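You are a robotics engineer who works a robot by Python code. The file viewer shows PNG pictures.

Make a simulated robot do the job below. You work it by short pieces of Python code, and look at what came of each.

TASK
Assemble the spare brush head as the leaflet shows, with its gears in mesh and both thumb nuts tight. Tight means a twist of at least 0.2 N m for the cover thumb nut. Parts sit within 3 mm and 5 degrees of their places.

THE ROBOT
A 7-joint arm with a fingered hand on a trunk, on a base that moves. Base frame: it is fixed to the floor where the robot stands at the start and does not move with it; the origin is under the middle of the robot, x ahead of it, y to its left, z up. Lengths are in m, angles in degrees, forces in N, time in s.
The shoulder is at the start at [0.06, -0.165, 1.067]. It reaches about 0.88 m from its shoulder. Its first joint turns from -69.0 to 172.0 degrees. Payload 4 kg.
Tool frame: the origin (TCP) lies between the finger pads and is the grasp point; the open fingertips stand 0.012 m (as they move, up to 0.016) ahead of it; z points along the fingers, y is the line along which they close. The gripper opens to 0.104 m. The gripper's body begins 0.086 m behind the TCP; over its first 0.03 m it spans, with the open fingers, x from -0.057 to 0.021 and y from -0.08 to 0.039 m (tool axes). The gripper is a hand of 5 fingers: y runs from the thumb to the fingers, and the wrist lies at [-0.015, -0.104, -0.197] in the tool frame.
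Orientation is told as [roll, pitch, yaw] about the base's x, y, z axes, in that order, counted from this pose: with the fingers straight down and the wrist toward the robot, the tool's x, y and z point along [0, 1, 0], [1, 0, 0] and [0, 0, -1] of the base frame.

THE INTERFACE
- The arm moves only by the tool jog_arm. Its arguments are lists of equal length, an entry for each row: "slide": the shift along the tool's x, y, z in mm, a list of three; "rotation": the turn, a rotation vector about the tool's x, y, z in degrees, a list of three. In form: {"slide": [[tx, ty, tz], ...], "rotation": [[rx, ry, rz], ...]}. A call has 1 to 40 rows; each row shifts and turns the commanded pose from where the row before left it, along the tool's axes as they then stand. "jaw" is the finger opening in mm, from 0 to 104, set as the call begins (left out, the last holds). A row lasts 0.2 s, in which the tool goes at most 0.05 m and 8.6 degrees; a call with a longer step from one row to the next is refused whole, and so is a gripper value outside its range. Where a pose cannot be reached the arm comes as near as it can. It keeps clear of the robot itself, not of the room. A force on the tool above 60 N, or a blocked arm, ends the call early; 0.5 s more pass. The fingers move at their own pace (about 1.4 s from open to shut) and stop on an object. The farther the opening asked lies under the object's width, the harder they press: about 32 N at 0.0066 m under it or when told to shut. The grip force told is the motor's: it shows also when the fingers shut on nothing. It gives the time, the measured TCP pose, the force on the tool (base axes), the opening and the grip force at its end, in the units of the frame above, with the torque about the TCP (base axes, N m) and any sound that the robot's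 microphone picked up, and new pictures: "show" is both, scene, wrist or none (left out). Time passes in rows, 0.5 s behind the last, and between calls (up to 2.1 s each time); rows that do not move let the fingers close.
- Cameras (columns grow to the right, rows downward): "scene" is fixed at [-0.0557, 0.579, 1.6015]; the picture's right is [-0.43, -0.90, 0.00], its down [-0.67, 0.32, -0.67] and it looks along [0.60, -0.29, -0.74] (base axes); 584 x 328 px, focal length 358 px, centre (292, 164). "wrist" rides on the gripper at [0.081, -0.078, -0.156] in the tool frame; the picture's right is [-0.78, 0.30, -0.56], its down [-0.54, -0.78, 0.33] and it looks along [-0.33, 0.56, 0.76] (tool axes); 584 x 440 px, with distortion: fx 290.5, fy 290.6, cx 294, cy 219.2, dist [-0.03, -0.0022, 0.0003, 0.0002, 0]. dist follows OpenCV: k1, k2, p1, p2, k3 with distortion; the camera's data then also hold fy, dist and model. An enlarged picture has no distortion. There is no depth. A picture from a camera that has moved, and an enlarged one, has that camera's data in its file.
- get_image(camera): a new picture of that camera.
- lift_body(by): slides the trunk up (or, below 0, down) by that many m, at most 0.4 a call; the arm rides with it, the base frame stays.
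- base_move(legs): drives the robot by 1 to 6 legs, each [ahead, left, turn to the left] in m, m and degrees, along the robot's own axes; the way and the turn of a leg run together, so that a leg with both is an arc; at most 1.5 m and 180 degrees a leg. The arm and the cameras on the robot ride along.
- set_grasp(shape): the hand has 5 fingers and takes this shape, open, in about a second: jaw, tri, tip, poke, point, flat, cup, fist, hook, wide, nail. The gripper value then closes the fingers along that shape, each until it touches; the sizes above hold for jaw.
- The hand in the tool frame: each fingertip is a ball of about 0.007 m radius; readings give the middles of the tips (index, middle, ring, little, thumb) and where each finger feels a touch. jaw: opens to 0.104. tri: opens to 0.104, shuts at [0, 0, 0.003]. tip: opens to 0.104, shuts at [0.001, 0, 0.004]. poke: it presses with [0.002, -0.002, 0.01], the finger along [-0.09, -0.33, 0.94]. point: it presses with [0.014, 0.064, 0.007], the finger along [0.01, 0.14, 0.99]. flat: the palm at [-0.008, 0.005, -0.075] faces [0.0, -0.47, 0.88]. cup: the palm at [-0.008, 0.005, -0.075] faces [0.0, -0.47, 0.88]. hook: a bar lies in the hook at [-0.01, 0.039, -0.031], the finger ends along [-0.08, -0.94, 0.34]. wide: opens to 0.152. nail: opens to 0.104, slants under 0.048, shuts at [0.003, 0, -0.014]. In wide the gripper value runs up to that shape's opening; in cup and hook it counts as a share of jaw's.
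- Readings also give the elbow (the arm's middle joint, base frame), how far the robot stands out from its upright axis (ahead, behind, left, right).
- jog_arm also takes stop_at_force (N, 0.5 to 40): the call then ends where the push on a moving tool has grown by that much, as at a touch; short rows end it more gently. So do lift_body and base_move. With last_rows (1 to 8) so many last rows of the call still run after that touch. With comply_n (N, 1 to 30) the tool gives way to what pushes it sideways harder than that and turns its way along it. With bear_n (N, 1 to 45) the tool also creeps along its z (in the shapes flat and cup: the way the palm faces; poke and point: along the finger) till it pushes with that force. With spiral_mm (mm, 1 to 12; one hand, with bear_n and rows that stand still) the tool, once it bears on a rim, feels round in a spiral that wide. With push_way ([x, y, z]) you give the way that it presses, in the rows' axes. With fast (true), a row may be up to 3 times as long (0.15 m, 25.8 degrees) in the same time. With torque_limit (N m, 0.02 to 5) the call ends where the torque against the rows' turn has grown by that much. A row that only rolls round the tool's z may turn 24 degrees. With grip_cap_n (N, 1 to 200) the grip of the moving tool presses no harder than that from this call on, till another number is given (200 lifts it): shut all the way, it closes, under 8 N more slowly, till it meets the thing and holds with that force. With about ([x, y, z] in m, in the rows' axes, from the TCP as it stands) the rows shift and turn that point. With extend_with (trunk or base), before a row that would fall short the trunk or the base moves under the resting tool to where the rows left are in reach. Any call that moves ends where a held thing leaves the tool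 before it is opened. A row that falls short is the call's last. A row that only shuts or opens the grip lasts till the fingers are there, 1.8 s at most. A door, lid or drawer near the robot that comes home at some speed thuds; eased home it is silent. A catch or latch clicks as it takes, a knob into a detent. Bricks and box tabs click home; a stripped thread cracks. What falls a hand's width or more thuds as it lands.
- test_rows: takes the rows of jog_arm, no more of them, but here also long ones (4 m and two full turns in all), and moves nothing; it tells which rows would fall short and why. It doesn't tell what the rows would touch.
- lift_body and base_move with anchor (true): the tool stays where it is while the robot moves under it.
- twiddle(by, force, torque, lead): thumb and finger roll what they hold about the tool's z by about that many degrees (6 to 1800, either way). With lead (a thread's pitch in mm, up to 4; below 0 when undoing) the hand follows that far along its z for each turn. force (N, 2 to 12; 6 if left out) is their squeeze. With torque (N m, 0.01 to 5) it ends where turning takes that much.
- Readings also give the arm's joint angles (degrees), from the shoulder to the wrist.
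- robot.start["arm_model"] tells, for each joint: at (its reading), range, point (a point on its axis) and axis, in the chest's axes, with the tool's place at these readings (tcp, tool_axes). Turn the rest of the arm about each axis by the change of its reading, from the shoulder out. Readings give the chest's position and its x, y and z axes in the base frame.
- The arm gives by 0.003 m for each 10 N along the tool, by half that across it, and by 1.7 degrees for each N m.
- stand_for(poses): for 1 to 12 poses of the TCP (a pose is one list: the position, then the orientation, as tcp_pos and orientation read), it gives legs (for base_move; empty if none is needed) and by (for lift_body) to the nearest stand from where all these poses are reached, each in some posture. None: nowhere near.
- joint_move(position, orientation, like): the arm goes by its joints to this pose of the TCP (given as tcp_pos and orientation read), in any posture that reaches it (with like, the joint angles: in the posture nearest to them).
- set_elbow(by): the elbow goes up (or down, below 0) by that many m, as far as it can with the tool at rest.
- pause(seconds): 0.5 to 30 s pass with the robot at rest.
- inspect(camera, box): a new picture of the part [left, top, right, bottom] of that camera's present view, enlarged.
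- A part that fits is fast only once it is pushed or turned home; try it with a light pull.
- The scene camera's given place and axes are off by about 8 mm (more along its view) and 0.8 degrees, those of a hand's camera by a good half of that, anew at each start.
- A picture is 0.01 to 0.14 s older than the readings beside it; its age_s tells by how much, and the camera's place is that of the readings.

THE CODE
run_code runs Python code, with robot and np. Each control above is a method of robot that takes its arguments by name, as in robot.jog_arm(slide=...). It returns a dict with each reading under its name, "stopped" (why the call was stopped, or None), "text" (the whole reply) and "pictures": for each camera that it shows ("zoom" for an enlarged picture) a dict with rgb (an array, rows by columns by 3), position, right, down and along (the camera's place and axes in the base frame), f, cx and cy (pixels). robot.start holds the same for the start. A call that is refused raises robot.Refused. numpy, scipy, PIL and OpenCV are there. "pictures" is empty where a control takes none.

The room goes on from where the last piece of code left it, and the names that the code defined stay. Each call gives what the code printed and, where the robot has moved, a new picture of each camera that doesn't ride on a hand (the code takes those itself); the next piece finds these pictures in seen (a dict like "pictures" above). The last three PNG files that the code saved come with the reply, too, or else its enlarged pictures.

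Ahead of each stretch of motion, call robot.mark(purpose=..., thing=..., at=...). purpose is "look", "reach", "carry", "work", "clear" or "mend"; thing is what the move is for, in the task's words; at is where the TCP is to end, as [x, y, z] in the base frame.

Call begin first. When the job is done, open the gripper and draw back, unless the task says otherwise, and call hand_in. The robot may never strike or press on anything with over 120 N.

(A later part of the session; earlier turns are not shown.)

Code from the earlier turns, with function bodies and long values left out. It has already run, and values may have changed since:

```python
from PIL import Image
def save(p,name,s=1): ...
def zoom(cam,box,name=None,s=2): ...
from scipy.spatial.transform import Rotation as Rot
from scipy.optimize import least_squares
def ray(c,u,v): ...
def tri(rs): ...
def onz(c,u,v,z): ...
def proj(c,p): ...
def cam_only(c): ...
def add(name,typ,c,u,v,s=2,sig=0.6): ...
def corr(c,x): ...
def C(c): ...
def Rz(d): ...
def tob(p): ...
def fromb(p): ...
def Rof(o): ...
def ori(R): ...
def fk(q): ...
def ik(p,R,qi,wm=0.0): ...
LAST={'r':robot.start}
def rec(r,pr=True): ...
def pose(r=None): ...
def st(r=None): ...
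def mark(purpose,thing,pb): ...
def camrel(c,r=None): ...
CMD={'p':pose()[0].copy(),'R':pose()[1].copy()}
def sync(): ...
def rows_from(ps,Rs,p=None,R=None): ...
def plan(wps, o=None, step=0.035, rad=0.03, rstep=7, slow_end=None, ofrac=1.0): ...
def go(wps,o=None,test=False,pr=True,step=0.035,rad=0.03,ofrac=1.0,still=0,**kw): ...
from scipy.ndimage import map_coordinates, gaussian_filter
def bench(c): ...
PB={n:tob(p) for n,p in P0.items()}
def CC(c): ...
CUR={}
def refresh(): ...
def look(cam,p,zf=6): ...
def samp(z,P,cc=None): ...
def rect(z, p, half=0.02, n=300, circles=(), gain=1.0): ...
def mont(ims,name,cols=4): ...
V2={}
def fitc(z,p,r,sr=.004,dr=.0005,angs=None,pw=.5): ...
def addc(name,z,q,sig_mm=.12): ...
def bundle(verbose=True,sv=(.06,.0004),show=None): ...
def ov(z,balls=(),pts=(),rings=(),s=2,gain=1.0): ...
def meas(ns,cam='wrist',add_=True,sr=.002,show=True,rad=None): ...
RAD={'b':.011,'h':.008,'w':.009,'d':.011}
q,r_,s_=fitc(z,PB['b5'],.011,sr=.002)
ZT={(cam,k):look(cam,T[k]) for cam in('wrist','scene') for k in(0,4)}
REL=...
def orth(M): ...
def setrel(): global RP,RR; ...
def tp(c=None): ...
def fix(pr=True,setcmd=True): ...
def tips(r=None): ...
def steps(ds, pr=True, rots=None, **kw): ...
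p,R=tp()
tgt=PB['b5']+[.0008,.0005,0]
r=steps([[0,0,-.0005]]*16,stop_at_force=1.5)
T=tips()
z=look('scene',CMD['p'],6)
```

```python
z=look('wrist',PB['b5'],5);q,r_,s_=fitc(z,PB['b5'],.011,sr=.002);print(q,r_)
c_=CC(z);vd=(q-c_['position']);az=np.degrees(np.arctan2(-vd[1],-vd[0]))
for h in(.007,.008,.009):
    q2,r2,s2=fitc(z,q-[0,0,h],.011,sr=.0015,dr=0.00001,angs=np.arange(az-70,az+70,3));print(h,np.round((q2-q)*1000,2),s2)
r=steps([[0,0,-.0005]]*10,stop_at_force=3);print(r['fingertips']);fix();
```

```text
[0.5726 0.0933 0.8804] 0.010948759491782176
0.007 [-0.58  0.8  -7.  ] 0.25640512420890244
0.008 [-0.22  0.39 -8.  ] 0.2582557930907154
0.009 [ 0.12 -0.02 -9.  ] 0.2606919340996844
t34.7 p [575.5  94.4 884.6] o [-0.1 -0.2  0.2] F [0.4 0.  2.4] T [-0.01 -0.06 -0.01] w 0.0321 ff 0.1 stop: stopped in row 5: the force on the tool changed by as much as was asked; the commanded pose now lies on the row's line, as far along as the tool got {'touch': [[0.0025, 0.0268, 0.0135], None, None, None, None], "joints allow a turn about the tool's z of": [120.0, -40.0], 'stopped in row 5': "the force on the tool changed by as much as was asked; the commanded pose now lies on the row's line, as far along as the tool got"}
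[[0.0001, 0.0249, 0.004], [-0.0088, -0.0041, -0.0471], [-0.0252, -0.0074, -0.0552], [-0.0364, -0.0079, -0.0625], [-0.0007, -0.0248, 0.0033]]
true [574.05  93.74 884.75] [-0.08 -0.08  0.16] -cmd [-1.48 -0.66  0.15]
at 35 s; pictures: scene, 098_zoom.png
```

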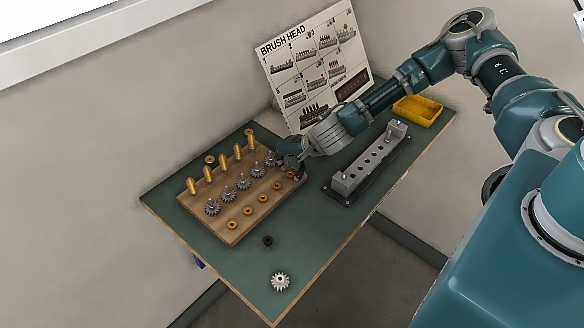

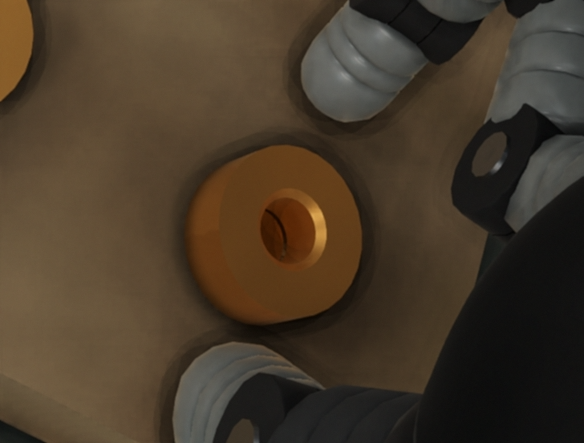

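```python
r=steps([[0,0,.0006],[0,0,0],[0,0,0],[0,0,0]],jaw=0,grip_cap_n=12);print(r['fingertips']);fix();T=tips()
z=look('wrist',CMD['p'],4);ov(z,[(T[0],.007),(T[4],.007)],rings=[(PB['b5'],.011)],gain=1.3).save('z1.png')
z=look('scene',CMD['p'],6);ov(z,[(T[0],.007),(T[4],.007)],rings=[(PB['b5'],.011)],gain=1.3).save('z2.png')
```

```text
t36.9 p [574.   95.1 884.5] o [-0.1 -0.1  0.2] F [-1.1  0.2  0.3] T [ 0.    0.   -0.02] w 0.0143 ff 11.9 stop: None {'mean force': [-0.14, -0.12, 0.19], 'touch': [[0.0006, 0.0094, 0.0044], None, None, None, [0.0009, -0.0109, 0.0044]], "joints allow a turn about the tool's z of": [120.0, -40.0]}
[[-0.0004, 0.0121, 0.004], [-0.0094, -0.0032, -0.0566], [-0.0236, -0.0063, -0.0636], [-0.0354, -0.0066, -0.0707], [-0.0001, -0.0164, 0.0028]]
true [574.28  94.61 886.15] [-0.18  0.02  0.18] -cmd [0.23 0.86 0.8 ]
at 37 s; pictures: scene, z1.png, z2.png
```

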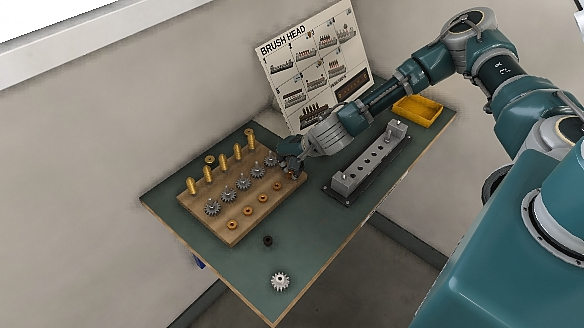

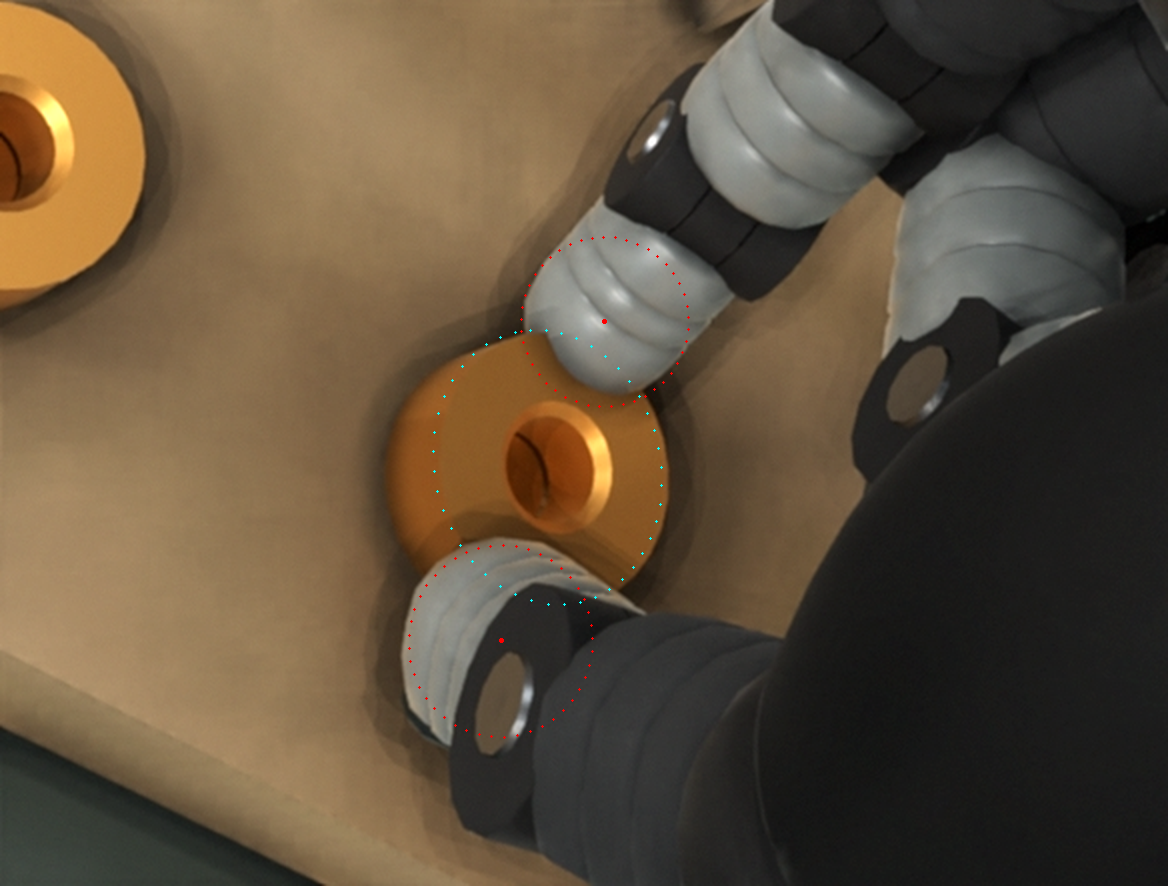

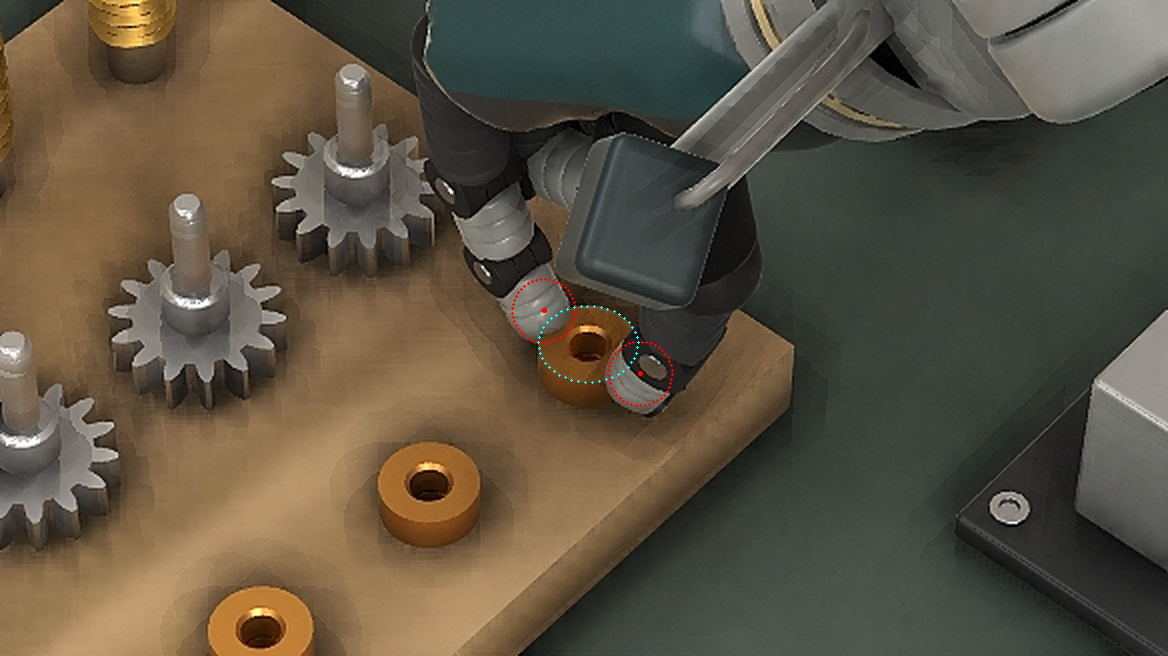

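```python
def stopsync(p_start,d):
    # after a stop the aim lies on the row's line: keep the line, take the distance along it from the readings
    refresh();pm=(tp()[0]+pose()[0])/2;d=np.array(d,float);d/=np.linalg.norm(d)
    CMD['p']=p_start+d*((pm-p_start)@d)
def steps(ds,pr=True,rots=None,**kw):
    p0=CMD['p'].copy();ps=p0+np.cumsum(np.array(ds,float),0);Rs=[CMD['R']]*len(ds) if rots is None else [Rz(a_)@CMD['R'] for a_ in np.cumsum(rots)]
    sl,ro=rows_from(ps,Rs);r=rec(robot.jog_arm(slide=sl,rotation=ro,**kw),pr)
    if r['stopped']:
        if rots is None and np.linalg.norm(ps[-1]-p0)>0: stopsync(p0,ps[-1]-p0)
        else: sync()
    else:CMD['p'],CMD['R']=ps[-1].copy(),Rs[-1].copy()
    return r
def st(r=None):
    r=r or LAST['r'];p,R=pose(r)
    ex={k:v for k,v in r.items() if k not in robot.start and k!='pictures' and not k.startswith(('joints allow','stopped in'))}
    if 'mean force' in ex: ex['mean force']=np.round(tob(ex['mean force']),2).tolist()
    print('t%.1f'%r['clock'],'p',np.round(p*1000,1),'o',np.round(ori(R),1),'F',np.round(tob(r['wrist_force']),1),'T',np.round(tob(r['torque']),2),'w',r['gripper_width'],'ff',r['finger_force'],'stop:',(r['stopped'] or '')[:90],ex)
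CMD['p']=np.array([.5744,.0943,.8853]);CMD['R']=Rof([-.1,-.05,.17])
GP=CMD['p'].copy()
mark('carry','bushing',[.449,-.020,.885])
r=steps([[0,0,d] for d in(.002,.004,.006,.008,.008,.006)]);fix(setcmd=False);T=tips()
pb=PB['b5']+CMD['p']-GP
z=look('wrist',pb-[0,0,.008],4);ov(z,rings=[(pb,.011),(pb-[0,0,.009],.011),(pb-[0,0,.021],.007)],gain=1.3).save('z1.png')
z=look('scene',pb,6);ov(z,rings=[(pb,.011),(pb-[0,0,.009],.011),(pb-[0,0,.021],.007)],gain=1.3).save('z2.png')
```

```text
t38.6 p [574.4  94.6 921.1] o [-0.1 -0.2  0.2] F [0.3 0.5 0.5] T [-0.03 -0.02  0.02] w 0.0092 ff 11.7 stop:  {'touch': [[0.0012, 0.0023, 0.0041], None, None, None, [-0.0053, -0.015, 0.0114]]}
true [574.    95.75 920.53] [-0.1  -0.05  0.06] -cmd [-0.4   1.45  1.23]
at 39 s; pictures: scene, z1.png, z2.png
```

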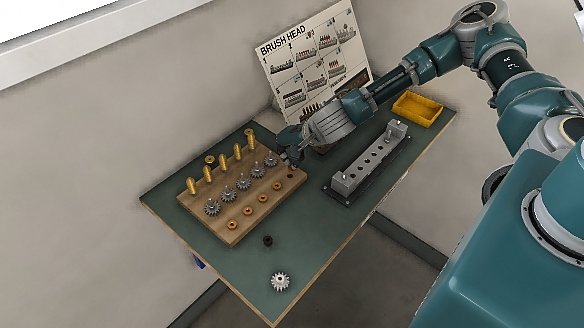

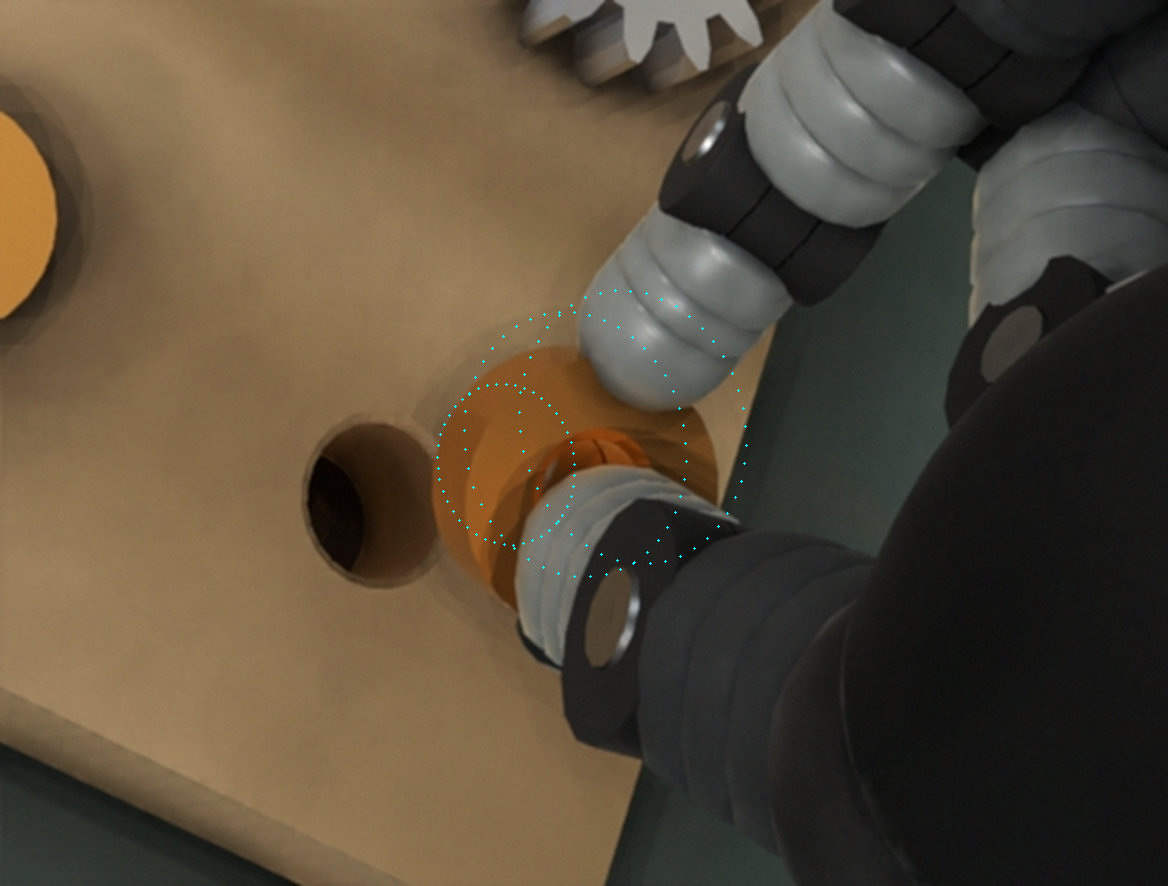

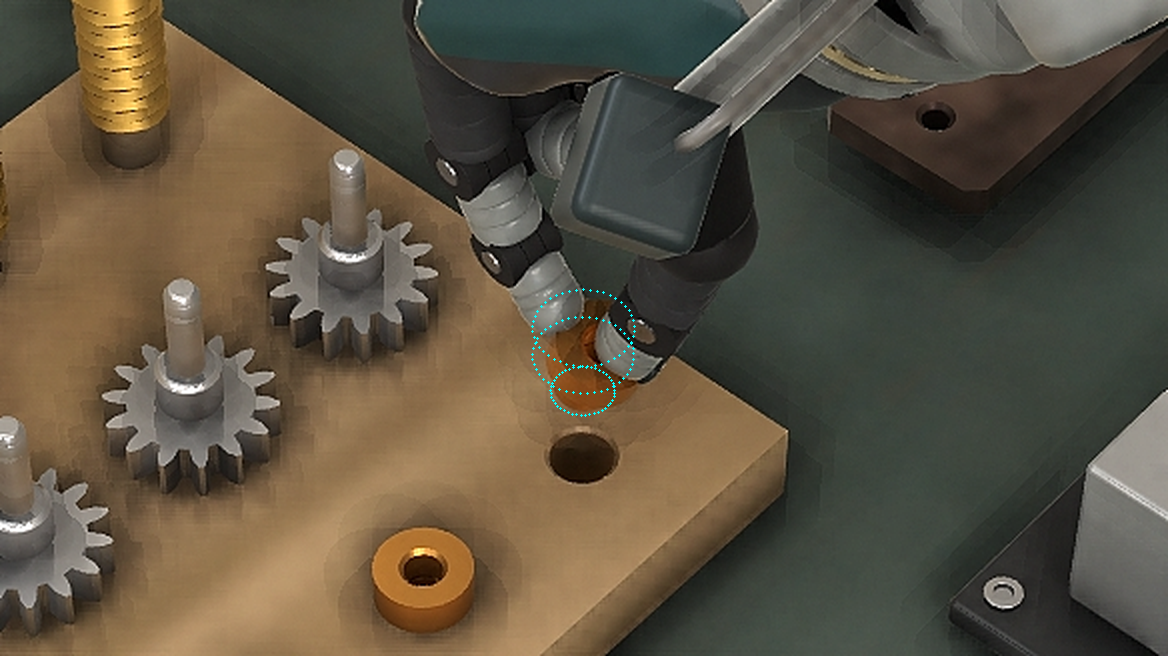

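```python
print(LAST['r']['fingertips'])
zw=look('wrist',pb-[0,0,.008],6);ov(zw,gain=1.6).save('z1.png')
zs=look('scene',pb-[0,0,.008],6);im=ov(zs,gain=1.6,s=6);im.crop((1752-500,984-400,1752+500,984+400)).save('z2.png')
r=rec(robot.pause(seconds=0.5));print(r['fingertips'])
```

```text
[[0.0009, 0.007, 0.0028], [-0.0083, -0.0029, -0.0585], [-0.025, -0.0036, -0.067], [-0.0369, -0.005, -0.0703], [-0.0005, -0.0127, 0.0023]]
t39.1 p [574.3  94.6 920.8] o [-0.1 -0.1  0.2] F [ 0.1 -0.5 -0.5] T [ 0.03 -0.   -0.01] w 0.009 ff 12.4 stop:  {'mean force': [-0.25, 0.29, -0.53], 'touch': [[0.0008, 0.0034, 0.0043], None, None, None, [-0.0036, -0.015, 0.0114]]}
[[0.0022, 0.0096, 0.0023], [-0.0083, -0.0029, -0.0585], [-0.025, -0.0036, -0.067], [-0.0369, -0.005, -0.0703], [0.0, -0.0126, 0.0035]]
at 39 s; pictures: scene, z1.png, z2.png
```

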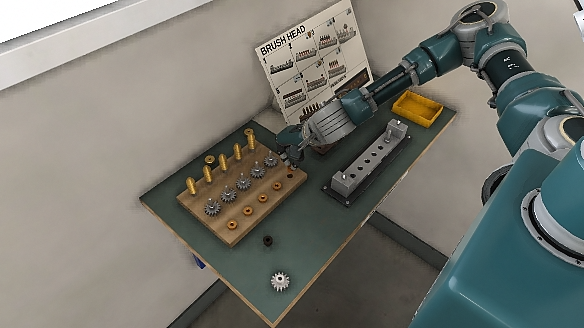

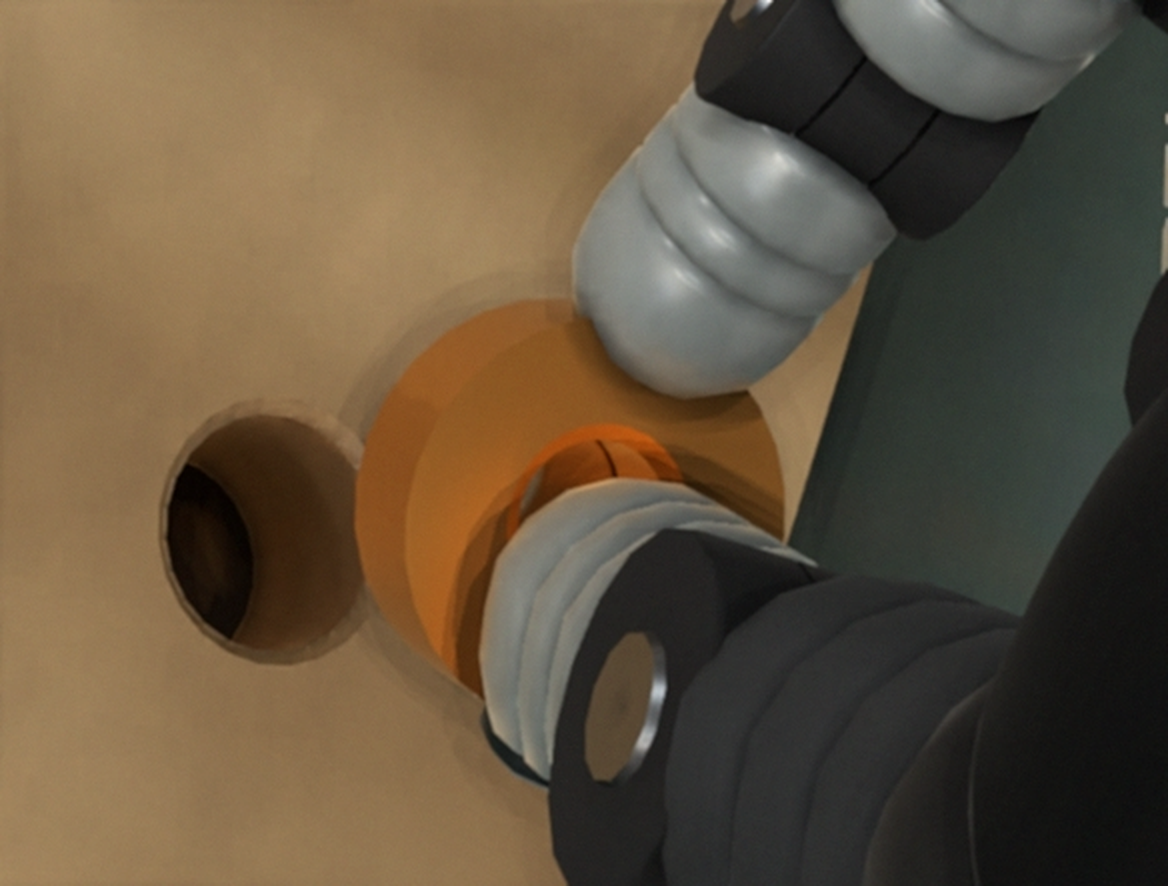

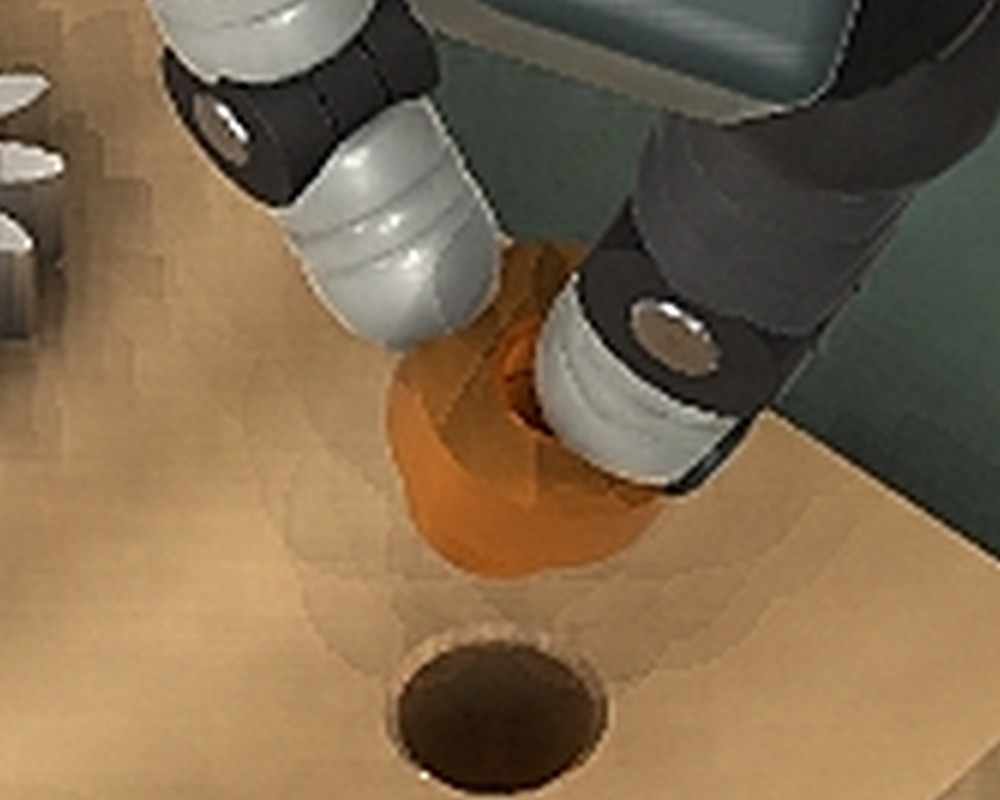

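```python
def circ(c,n,r,N=180):
    n=n/np.linalg.norm(n);e1=np.cross(n,[0,1,0]);e1/=np.linalg.norm(e1);e2=np.cross(n,e1);A=np.linspace(0,2*np.pi,N,endpoint=False)
    return c+r*(np.cos(A)[:,None]*e1+np.sin(A)[:,None]*e2)
def edge_res(cc,c,n,r,uv):
    out=[]
    for u,v in uv:
        o,d=ray(cc,u,v);p=o+d*((c-o)@n)/(d@n);out.append(np.linalg.norm(p-c)-r)
    return np.array(out)*1000
cw,cs=CC(zw),CC(zs)
E=[(cw,0,.011,np.array([(405,520),(410,480),(425,430),(470,365),(520,335),(750,392),(775,440),(783,500),(783,535),(412,590),(440,655)])/2),
(cw,.009,.011,np.array([(355,510),(362,455),(385,390),(430,340),(485,308),(540,298),(360,565)])/2),
(cw,0,.0052,np.array([(508,530),(520,480),(555,440),(600,425),(650,438),(680,470)])/2),
(cs,0,.011,(np.array([(510,243),(555,241),(405,370),(420,420),(470,470),(530,495)])+[1252,584])/6),
(cs,.009,.011,(np.array([(580,565),(640,535),(390,430)])+[1252,584])/6)]
def f(x):
    n=np.array([x[3],x[4],1.]);n/=np.linalg.norm(n)
    return np.concatenate([edge_res(cc,x[:3]-n*h,n,r,uv) for cc,h,r,uv in E])
s=least_squares(f,np.r_[pb,-.3,0],x_scale=[.001]*3+[.1]*2);x=s.x;n=np.array([x[3],x[4],1.]);n/=np.linalg.norm(n)
print(x[:3]*1000,n,np.degrees(np.arccos(n[2])),np.round(s.fun,2),'stem end',(x[:3]-n*.02)*1000)
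BT,BN=x[:3].copy(),n.copy()
pts=np.r_[circ(BT,n,.011,45),circ(BT-n*.009,n,.011,45),circ(BT-n*.02,n,.007,45)]
ov(zw,pts=pts,gain=1.5).save('z1.png');ov(zs,pts=pts,gain=1.5,s=6).crop((1252,584,2252,1384)).save('z2.png')
# tray hole as seen now
q,r_,s_=fitc(zw,np.r_[PB['b5'][:2],.8714],.008,sr=.002,dr=.0005);print(q,r_,s_)
q,r_,s_=fitc(zs,np.r_[PB['b5'][:2],.8714],.008,sr=.002,dr=.0005);print(q,r_,s_)
zd=look('scene',PB['dark']-[0,0,.01]);ov(zd,rings=[(PB['dark'],.011),(PB['dark']-[0,0,.009],.011),(PB['dark']-[0,0,.019],.007)],gain=2,s=6).crop((1252,584,2252,1384)).save('z3.png')
```

```text
[565.1604  97.102  918.6248] [-0.2549  0.0232  0.9667] 14.831590290728185 [ 0.09  0.13  0.23  0.18 -0.21 -0.45 -0.4  -0.64 -0.62  0.01 -0.07 -0.61 -0.47 -0.07  0.    0.11  0.16 -0.64  0.25  0.15 -0.05 -0.23 -0.28 -0.24  0.1   0.02
  0.25  0.21 -0.27 -0.66 -0.27 -0.49 -0.31] stem end [570.2589  96.639  899.2912]
[0.5726 0.0946 0.8714] 0.007760236551921517 0.28947810648977784
[0.573  0.0942 0.8714] 0.007493436443896763 0.3358379137424904
at 39 s; pictures: z1.png, z2.png, z3.png
```

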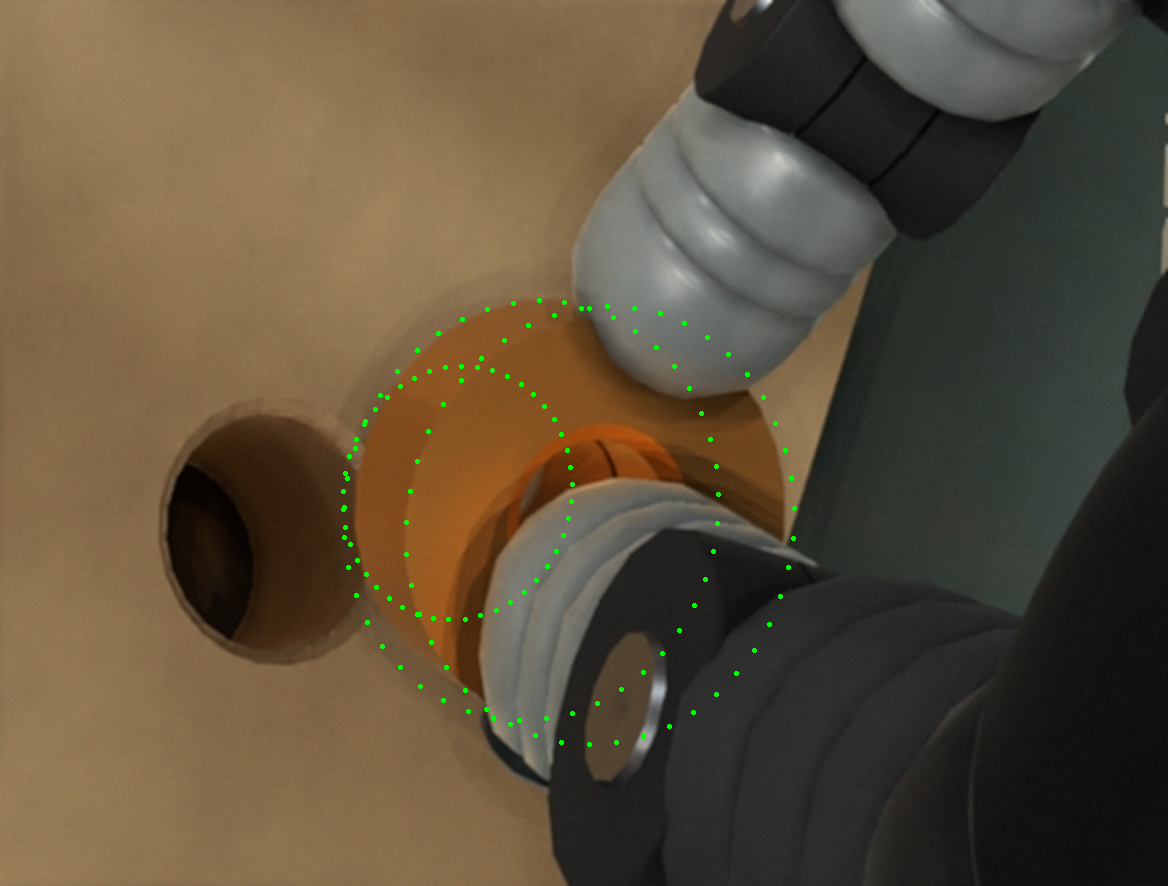

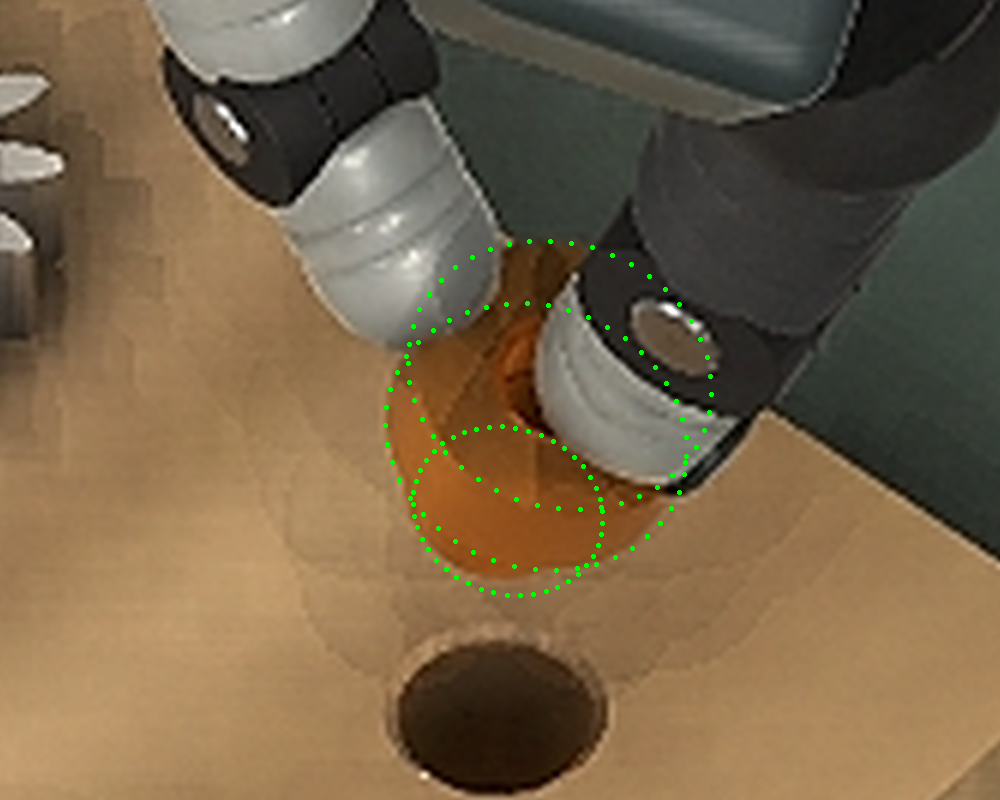

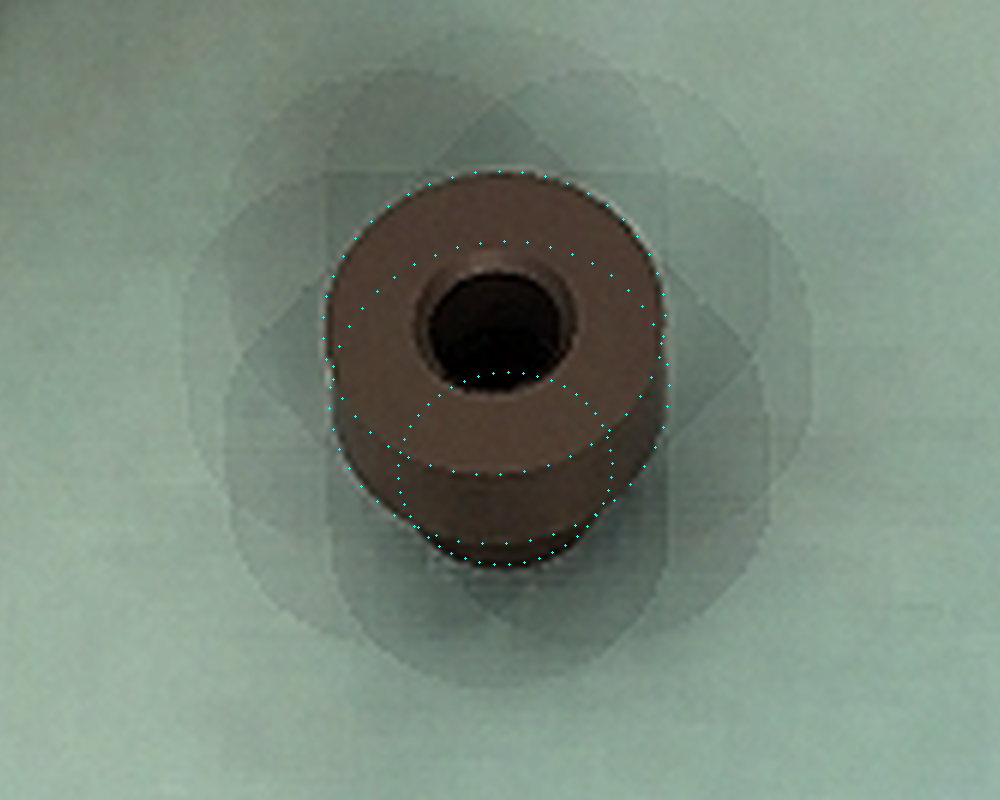

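```python
E[1]=(cw,.009,.011,E[1][3]);E[4]=(cs,.009,.011,(np.array([(580,565),(640,535),(390,430)])+[1252,584])/6)
def f(x):
    n=np.array([x[3],x[4],1.]);n/=np.linalg.norm(n)
    return np.concatenate([edge_res(cc,x[:3]-n*h+(cs['right']*x[5]+cs['down']*x[6])*(cc is cs),n,r,uv)/(.25 if cc is cs else .07) for cc,h,r,uv in E]+[x[5:7]/.0007])
s=least_squares(f,np.r_[pb,-.3,0,0,0],x_scale=[.001]*3+[.1]*2+[.001]*2,loss='soft_l1');x=s.x;n=np.array([x[3],x[4],1.]);n/=np.linalg.norm(n)
print(x[:3]*1000,n,np.degrees(np.arccos(n[2])),np.round(s.fun,1),'stem end',(x[:3]-n*.02)*1000,x[5:]*1000)
BT,BN=x[:3].copy(),n.copy()
pts=np.r_[circ(BT,n,.011,45),circ(BT-n*.009,n,.011,45),circ(BT-n*.02,n,.007,45)]
ov(zw,pts=pts,gain=1.5).save('z1.png');ov(zs,pts=pts+cs['right']*x[5]+cs['down']*x[6],gain=1.5,s=6).crop((1252,584,2252,1384)).save('z2.png')
print(tp(zw)[0],CMD['p'])
```

```text
[567.8724  94.0785 911.8573] [-0.3296  0.0379  0.9433] 19.378989808770203 [-0.3  0.6  3.   4.4  0.1 -0.9  0.7 -1.3  0.  -0.9  0.2 -1.9 -1.9  2.1  1.3  0.9 -0.5 -0.1 -0.1 -1.3 -2.1 -2.6 -1.1  1.4 -0.2 -0.7  2.1  1.6 -1.4 -3.9  0.2
  0.  -1.5  0.3 -1.8] stem end [574.4653  93.3206 892.9904] [ 0.2168 -1.2799]
[0.574  0.0958 0.9205] [0.5744 0.0943 0.9193]
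at 39 s; pictures: z1.png, z2.png
```

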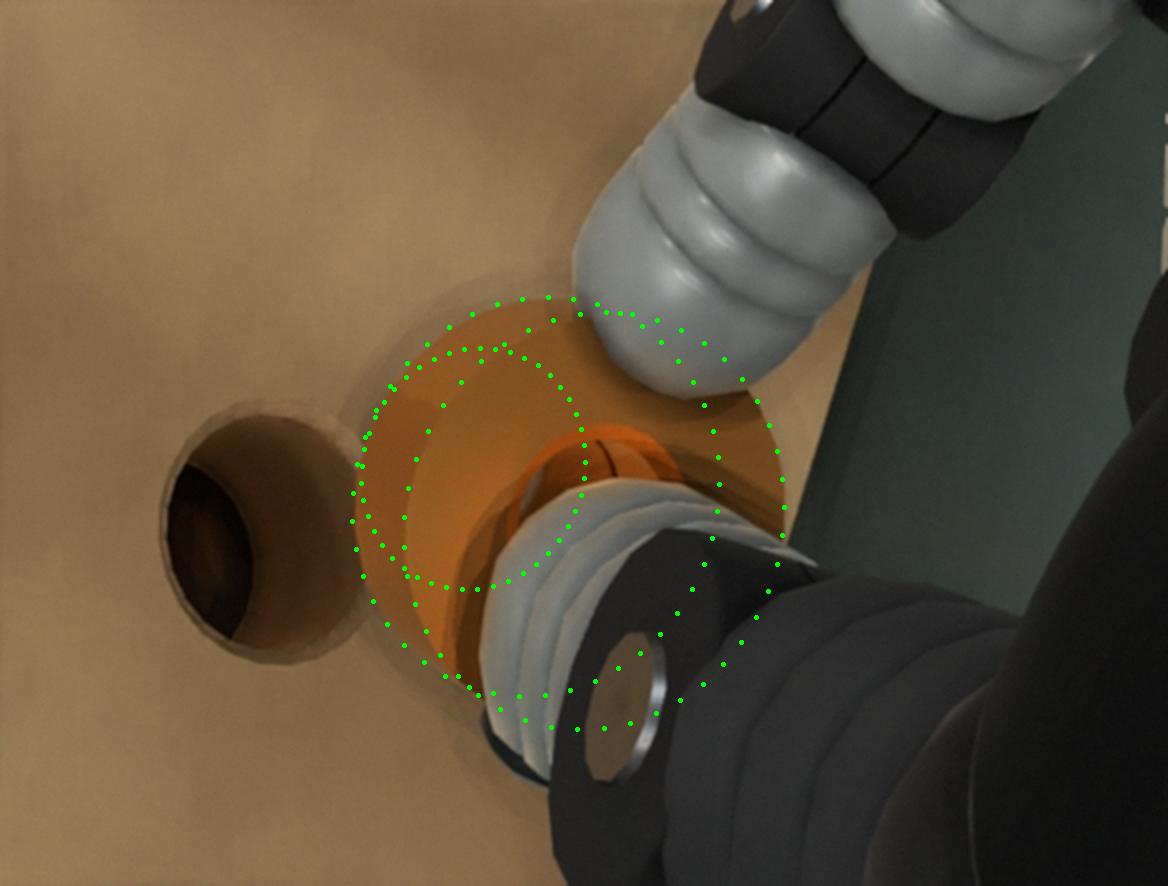

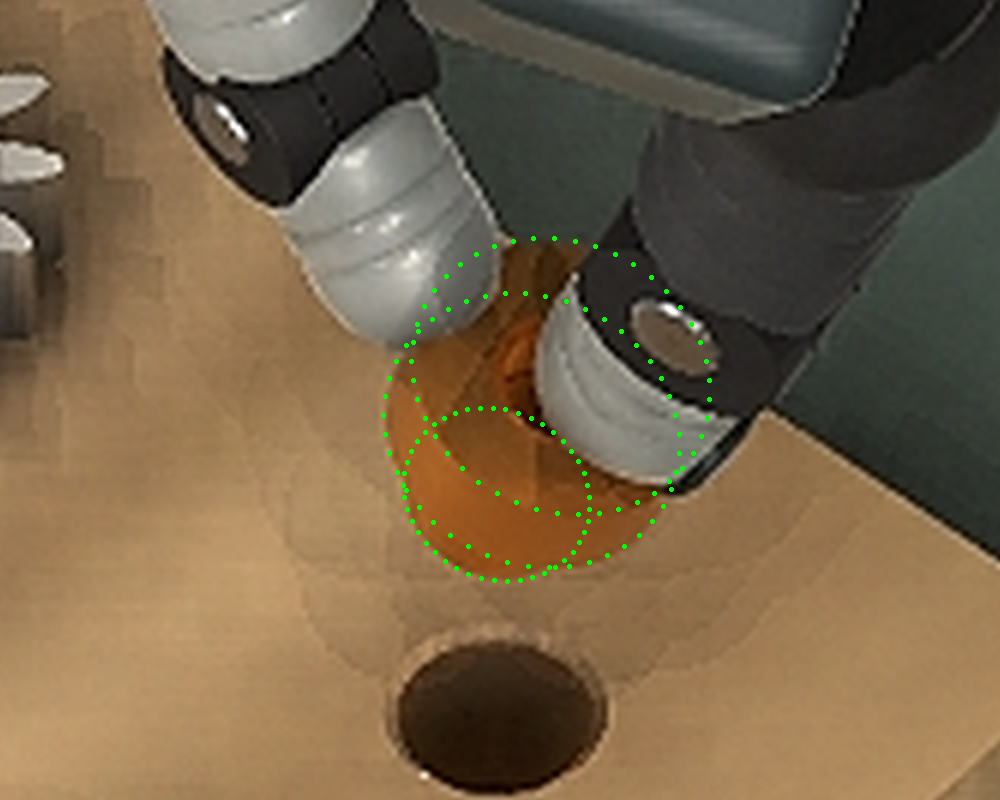

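```python
r=rec(robot.pause(seconds=1.0))
zw2=look('wrist',pb-[0,0,.008],6)
A_=zw['rgb'].astype(int);B_=zw2['rgb'].astype(int)
mont([Image.fromarray(zw['rgb']),Image.fromarray(zw2['rgb']),Image.fromarray(np.clip(128+(B_-A_)*3,0,255).astype(np.uint8))],'m.png',2)
```

```text
t40.1 p [574.2  94.6 920.7] o [-0.1 -0.1  0.2] F [-0.6 -0.8  0.4] T [ 0.01 -0.    0.03] w 0.009 ff 12.2 stop:  {'mean force': [-0.07, -0.07, -0.2], 'touch': [[0.0029, 0.0046, 0.0053], None, None, None, [-0.0027, -0.0136, 0.0104]]}
at 40 s; pictures: scene, m.png
```

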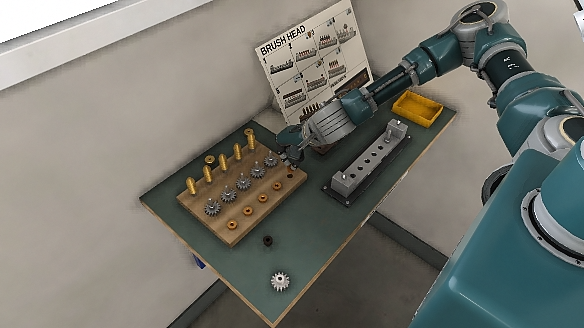

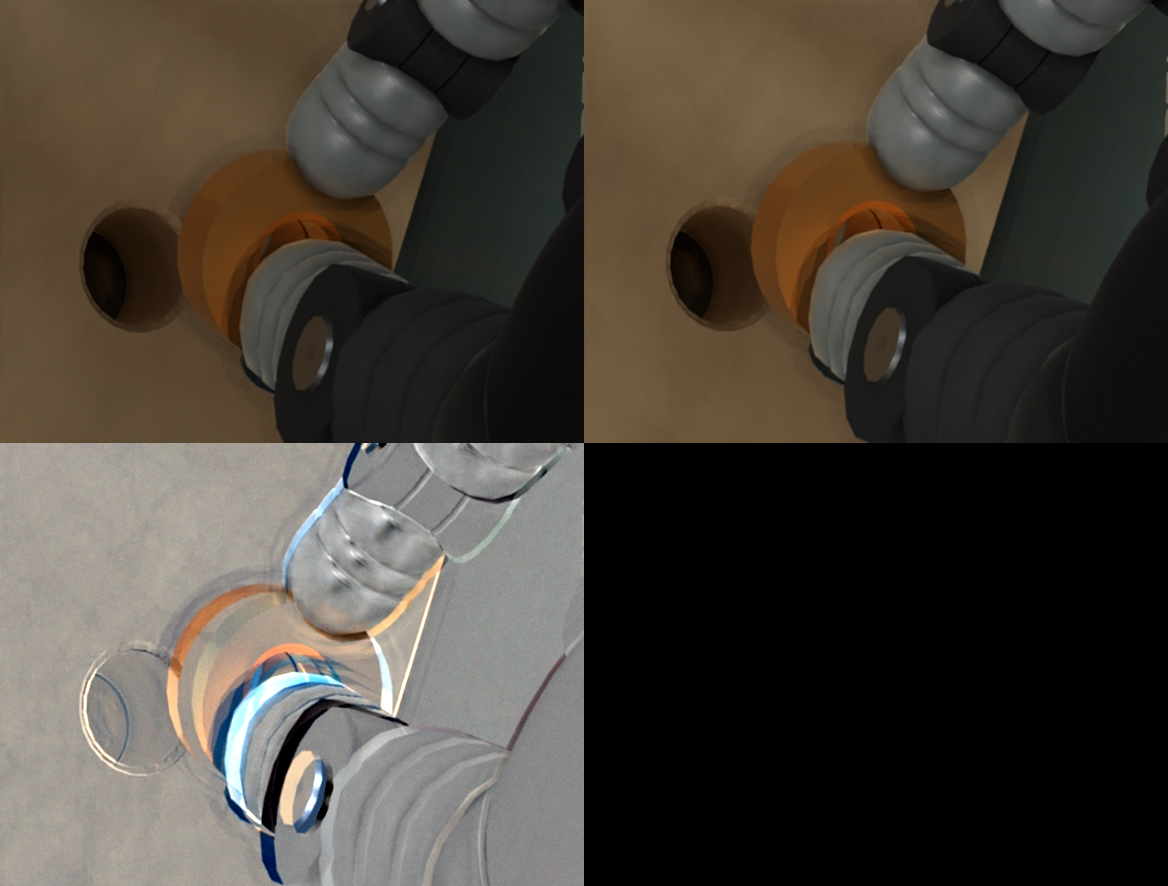

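```python
def refine(z,c0,n0,circles,maskfn=None,it=3,win=8):
    # edge refinement of a tilted part in one picture; circles: (depth, radius, angle list)
    cc=CC(z);I=gaussian_filter(np.log(z['rgb'].astype(float)+12),(1,1,0));c_,n_=c0.copy(),n0.copy()
    for k in range(it):
        E=[]
        for h,r,sel in circles:
            P=circ(c_-n_*h,n_,r,120);uv=proj(cc,P);ctr=proj(cc,c_-n_*h);pts=[]
            for i in range(120):
                a_=np.degrees(np.arctan2(-(uv[i]-ctr)[1],(uv[i]-ctr)[0]))%360
                if not any(lo<=a_<=hi for lo,hi in sel):continue
                t=uv[(i+1)%120]-uv[i-1];nn=np.array([t[1],-t[0]]);nn/=np.linalg.norm(nn);s_=np.arange(-win,win+.1,.25);q=uv[i]+s_[:,None]*nn
                v=np.stack([map_coordinates(I[...,j],[q[:,1]-.5,q[:,0]-.5],order=1) for j in range(3)],1);g=np.linalg.norm(np.gradient(v,axis=0),axis=1)
                pts.append(q[np.argmax(g)])
            E.append((h,r,np.array(pts)))
        def f(x):
            n=np.array([x[3],x[4],1.]);n/=np.linalg.norm(n)
            return np.concatenate([edge_res(cc,x[:3]-n*h,n,r,uv)/.07 for h,r,uv in E]+[[(x[2]-c0[2])/.001]])
        s=least_squares(f,np.r_[c_,n_[:2]/n_[2]],x_scale=[.001]*3+[.1]*2,loss='cauchy');x=s.x;c_=x[:3];n_=np.array([x[3],x[4],1.]);n_/=np.linalg.norm(n_);win=max(3,win/2)
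    return c_,n_,np.median(np.abs(s.fun))*.07
o_,d_=ray(cw,*(proj(cw,BT)+[-10,-10]));c0=o_+d_*(BT[2]-o_[2])/d_[2]
BT2,BN2,e=refine(zw2,c0,BN,[(0,.011,[(0,35),(105,215)]),(.009,.011,[(95,200)]),(0,.0052,[(45,150)])]);print(BT2*1000,BN2,np.degrees(np.arccos(BN2[2])),e,(BT2-BN2*.02)*1000)
pts=np.r_[circ(BT2,BN2,.011,45),circ(BT2-BN2*.009,BN2,.011,45),circ(BT2-BN2*.02,BN2,.007,45)]
ov(zw2,pts=pts,gain=1.5).save('z1.png')
HQ,r_,s_=fitc(zw2,np.r_[PB['b5'][:2],.8714],.008,sr=.002,dr=.0005);print(HQ,r_,tp(zw2)[0])
```

```text
[568.6104  95.1349 910.2332] [-0.3197  0.0485  0.9463] 18.863586116878082 0.03532051429659418 [575.0037  94.1659 891.3074]
[0.5725 0.0947 0.8714] 0.007737990553122795 [0.5739 0.0959 0.9202]
at 40 s; pictures: z1.png
```

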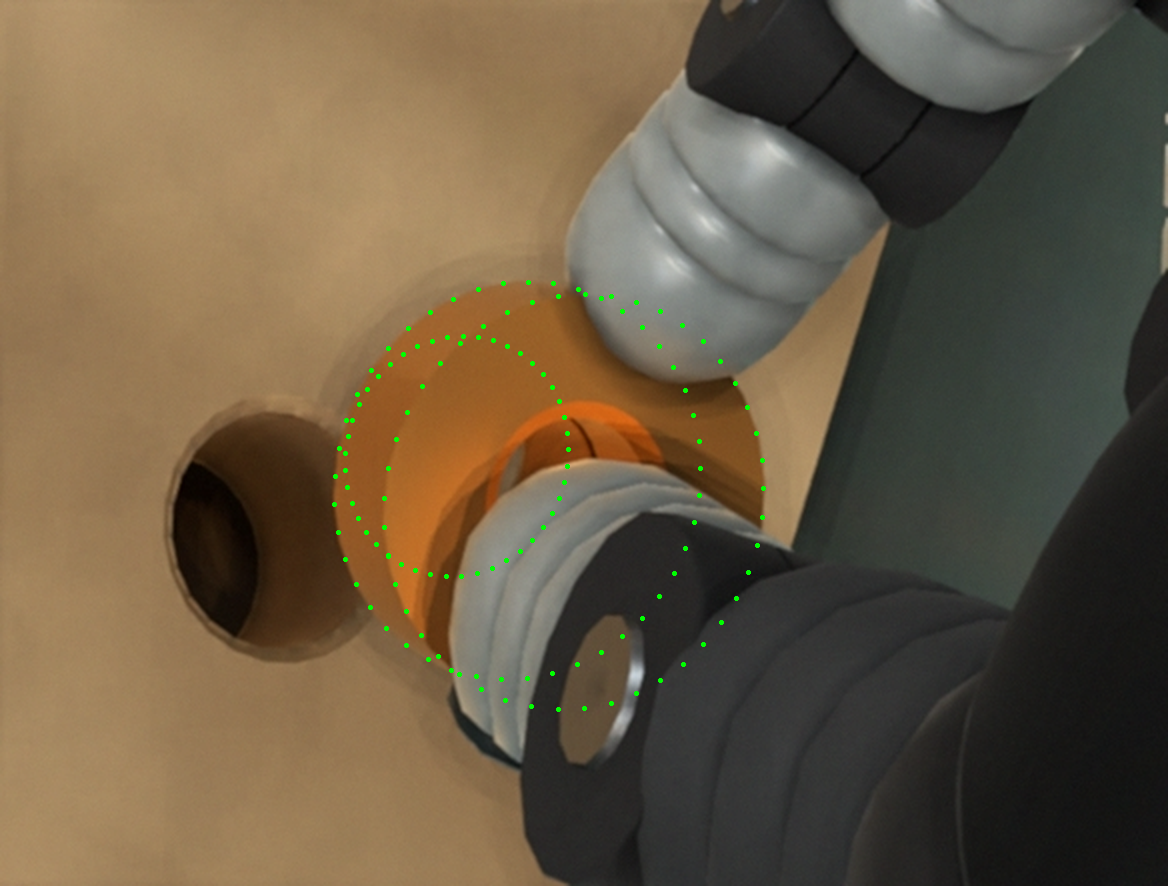

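```python
z=look('scene',pb,6);cs2=CC(z)
def ony(c,u,v,y):
    o,d=ray(c,u,v);return o+d*(y-o[1])/d[1]
Pt,Rt=tp(zw2)
J={}
for n,(u,v) in {'dip':(492,262),'pip':(447,170),'tip_ip':(642,330)}.items():
    J[n]=ony(cs2,u/2,v/2,.0955+.0085);print(n,J[n]*1000,Rt.T@(J[n]-Pt)*1000)
SE=BT2-BN2*.02
rv=np.cross(BN2,[0,0,1]);rv=rv/np.linalg.norm(rv)*np.arccos(BN2[2])
for fr in(1,.75):
    Q=Rot.from_rotvec(rv*fr).as_matrix()
    for dz in(-.005,-.011):print(fr,dz,{n:np.round((Q@(J[n]-SE)+HQ+[0,0,dz])*1000) for n in J})
print(PB['g5top'],PB['br5'])
```

```text
dip [590.8641 104.     931.3038] [  8.0573  17.0201 -11.1385]
pip [603.4592 104.     950.9297] [  8.0101  29.6186 -30.7621]
tip_ip [548.8872 104.     941.1893] [  8.0869 -24.9551 -21.0313]
1 -0.005 {'dip': array([600., 103., 900.]), 'pip': array([619., 102., 914.]), 'tip_ip': array([564., 102., 922.])}
1 -0.011 {'dip': array([600., 103., 894.]), 'pip': array([619., 102., 908.]), 'tip_ip': array([564., 102., 916.])}
0.75 -0.005 {'dip': array([598., 103., 902.]), 'pip': array([615., 102., 918.]), 'tip_ip': array([559., 103., 921.])}
0.75 -0.011 {'dip': array([598., 103., 896.]), 'pip': array([615., 102., 912.]), 'tip_ip': array([559., 103., 915.])}
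[0.6426 0.0952 0.9186] [0.7117 0.0969 0.9416]
at 40 s; pictures: 120_zoom.png
```

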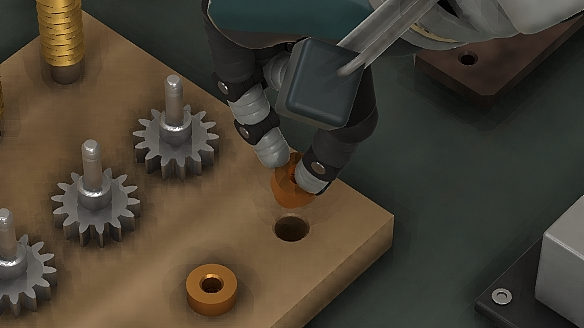

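```python
CMD['p'],CMD['R']=Pt.copy(),Rt.copy()
mark('mend','bushing',[.573,.094,.884])
ps=[];Rs=[]
goal=HQ+[0,0,.002]
for u in(.2,.55,.85,1):
    Q=Rot.from_rotvec(rv*u).as_matrix();ps.append(SE+(goal-SE)*u+Q@(Pt-SE));Rs.append(Q@Rt)
for k in range(1,5):ps.append(ps[3]-[0,0,.002*k]);Rs.append(Rs[3])
sl,ro=rows_from(ps,Rs);r=rec(robot.jog_arm(slide=sl,rotation=ro,stop_at_force=4));CMD['p'],CMD['R']=ps[-1],Rs[-1];print(CMD['p'])
fix(setcmd=bool(r['stopped']))
z=look('wrist',HQ+[0,0,.01],5);ov(z,rings=[(HQ,.008)],gain=1.5).save('z1.png')
z=look('scene',HQ+[0,0,.01],6);ov(z,rings=[(HQ,.008)],gain=1.5).save('z2.png')
```

```text
t42.4 p [580.5  92.5 892.1] o [ 3.1 18.8  0.4] F [ 0.1 -0.5 -0.3] T [-0.03  0.03  0.  ] w 0.0088 ff 12.2 stop:  {'touch': [[0.0012, 0.0061, 0.0045], None, None, None, [-0.0032, -0.0136, 0.0119]]}
[0.5807 0.095  0.8932]
true [581.63  92.91 892.72] [ 3.09 18.71  0.4 ] -cmd [ 0.93 -2.08 -0.45]
at 42 s; pictures: scene, z1.png, z2.png
```

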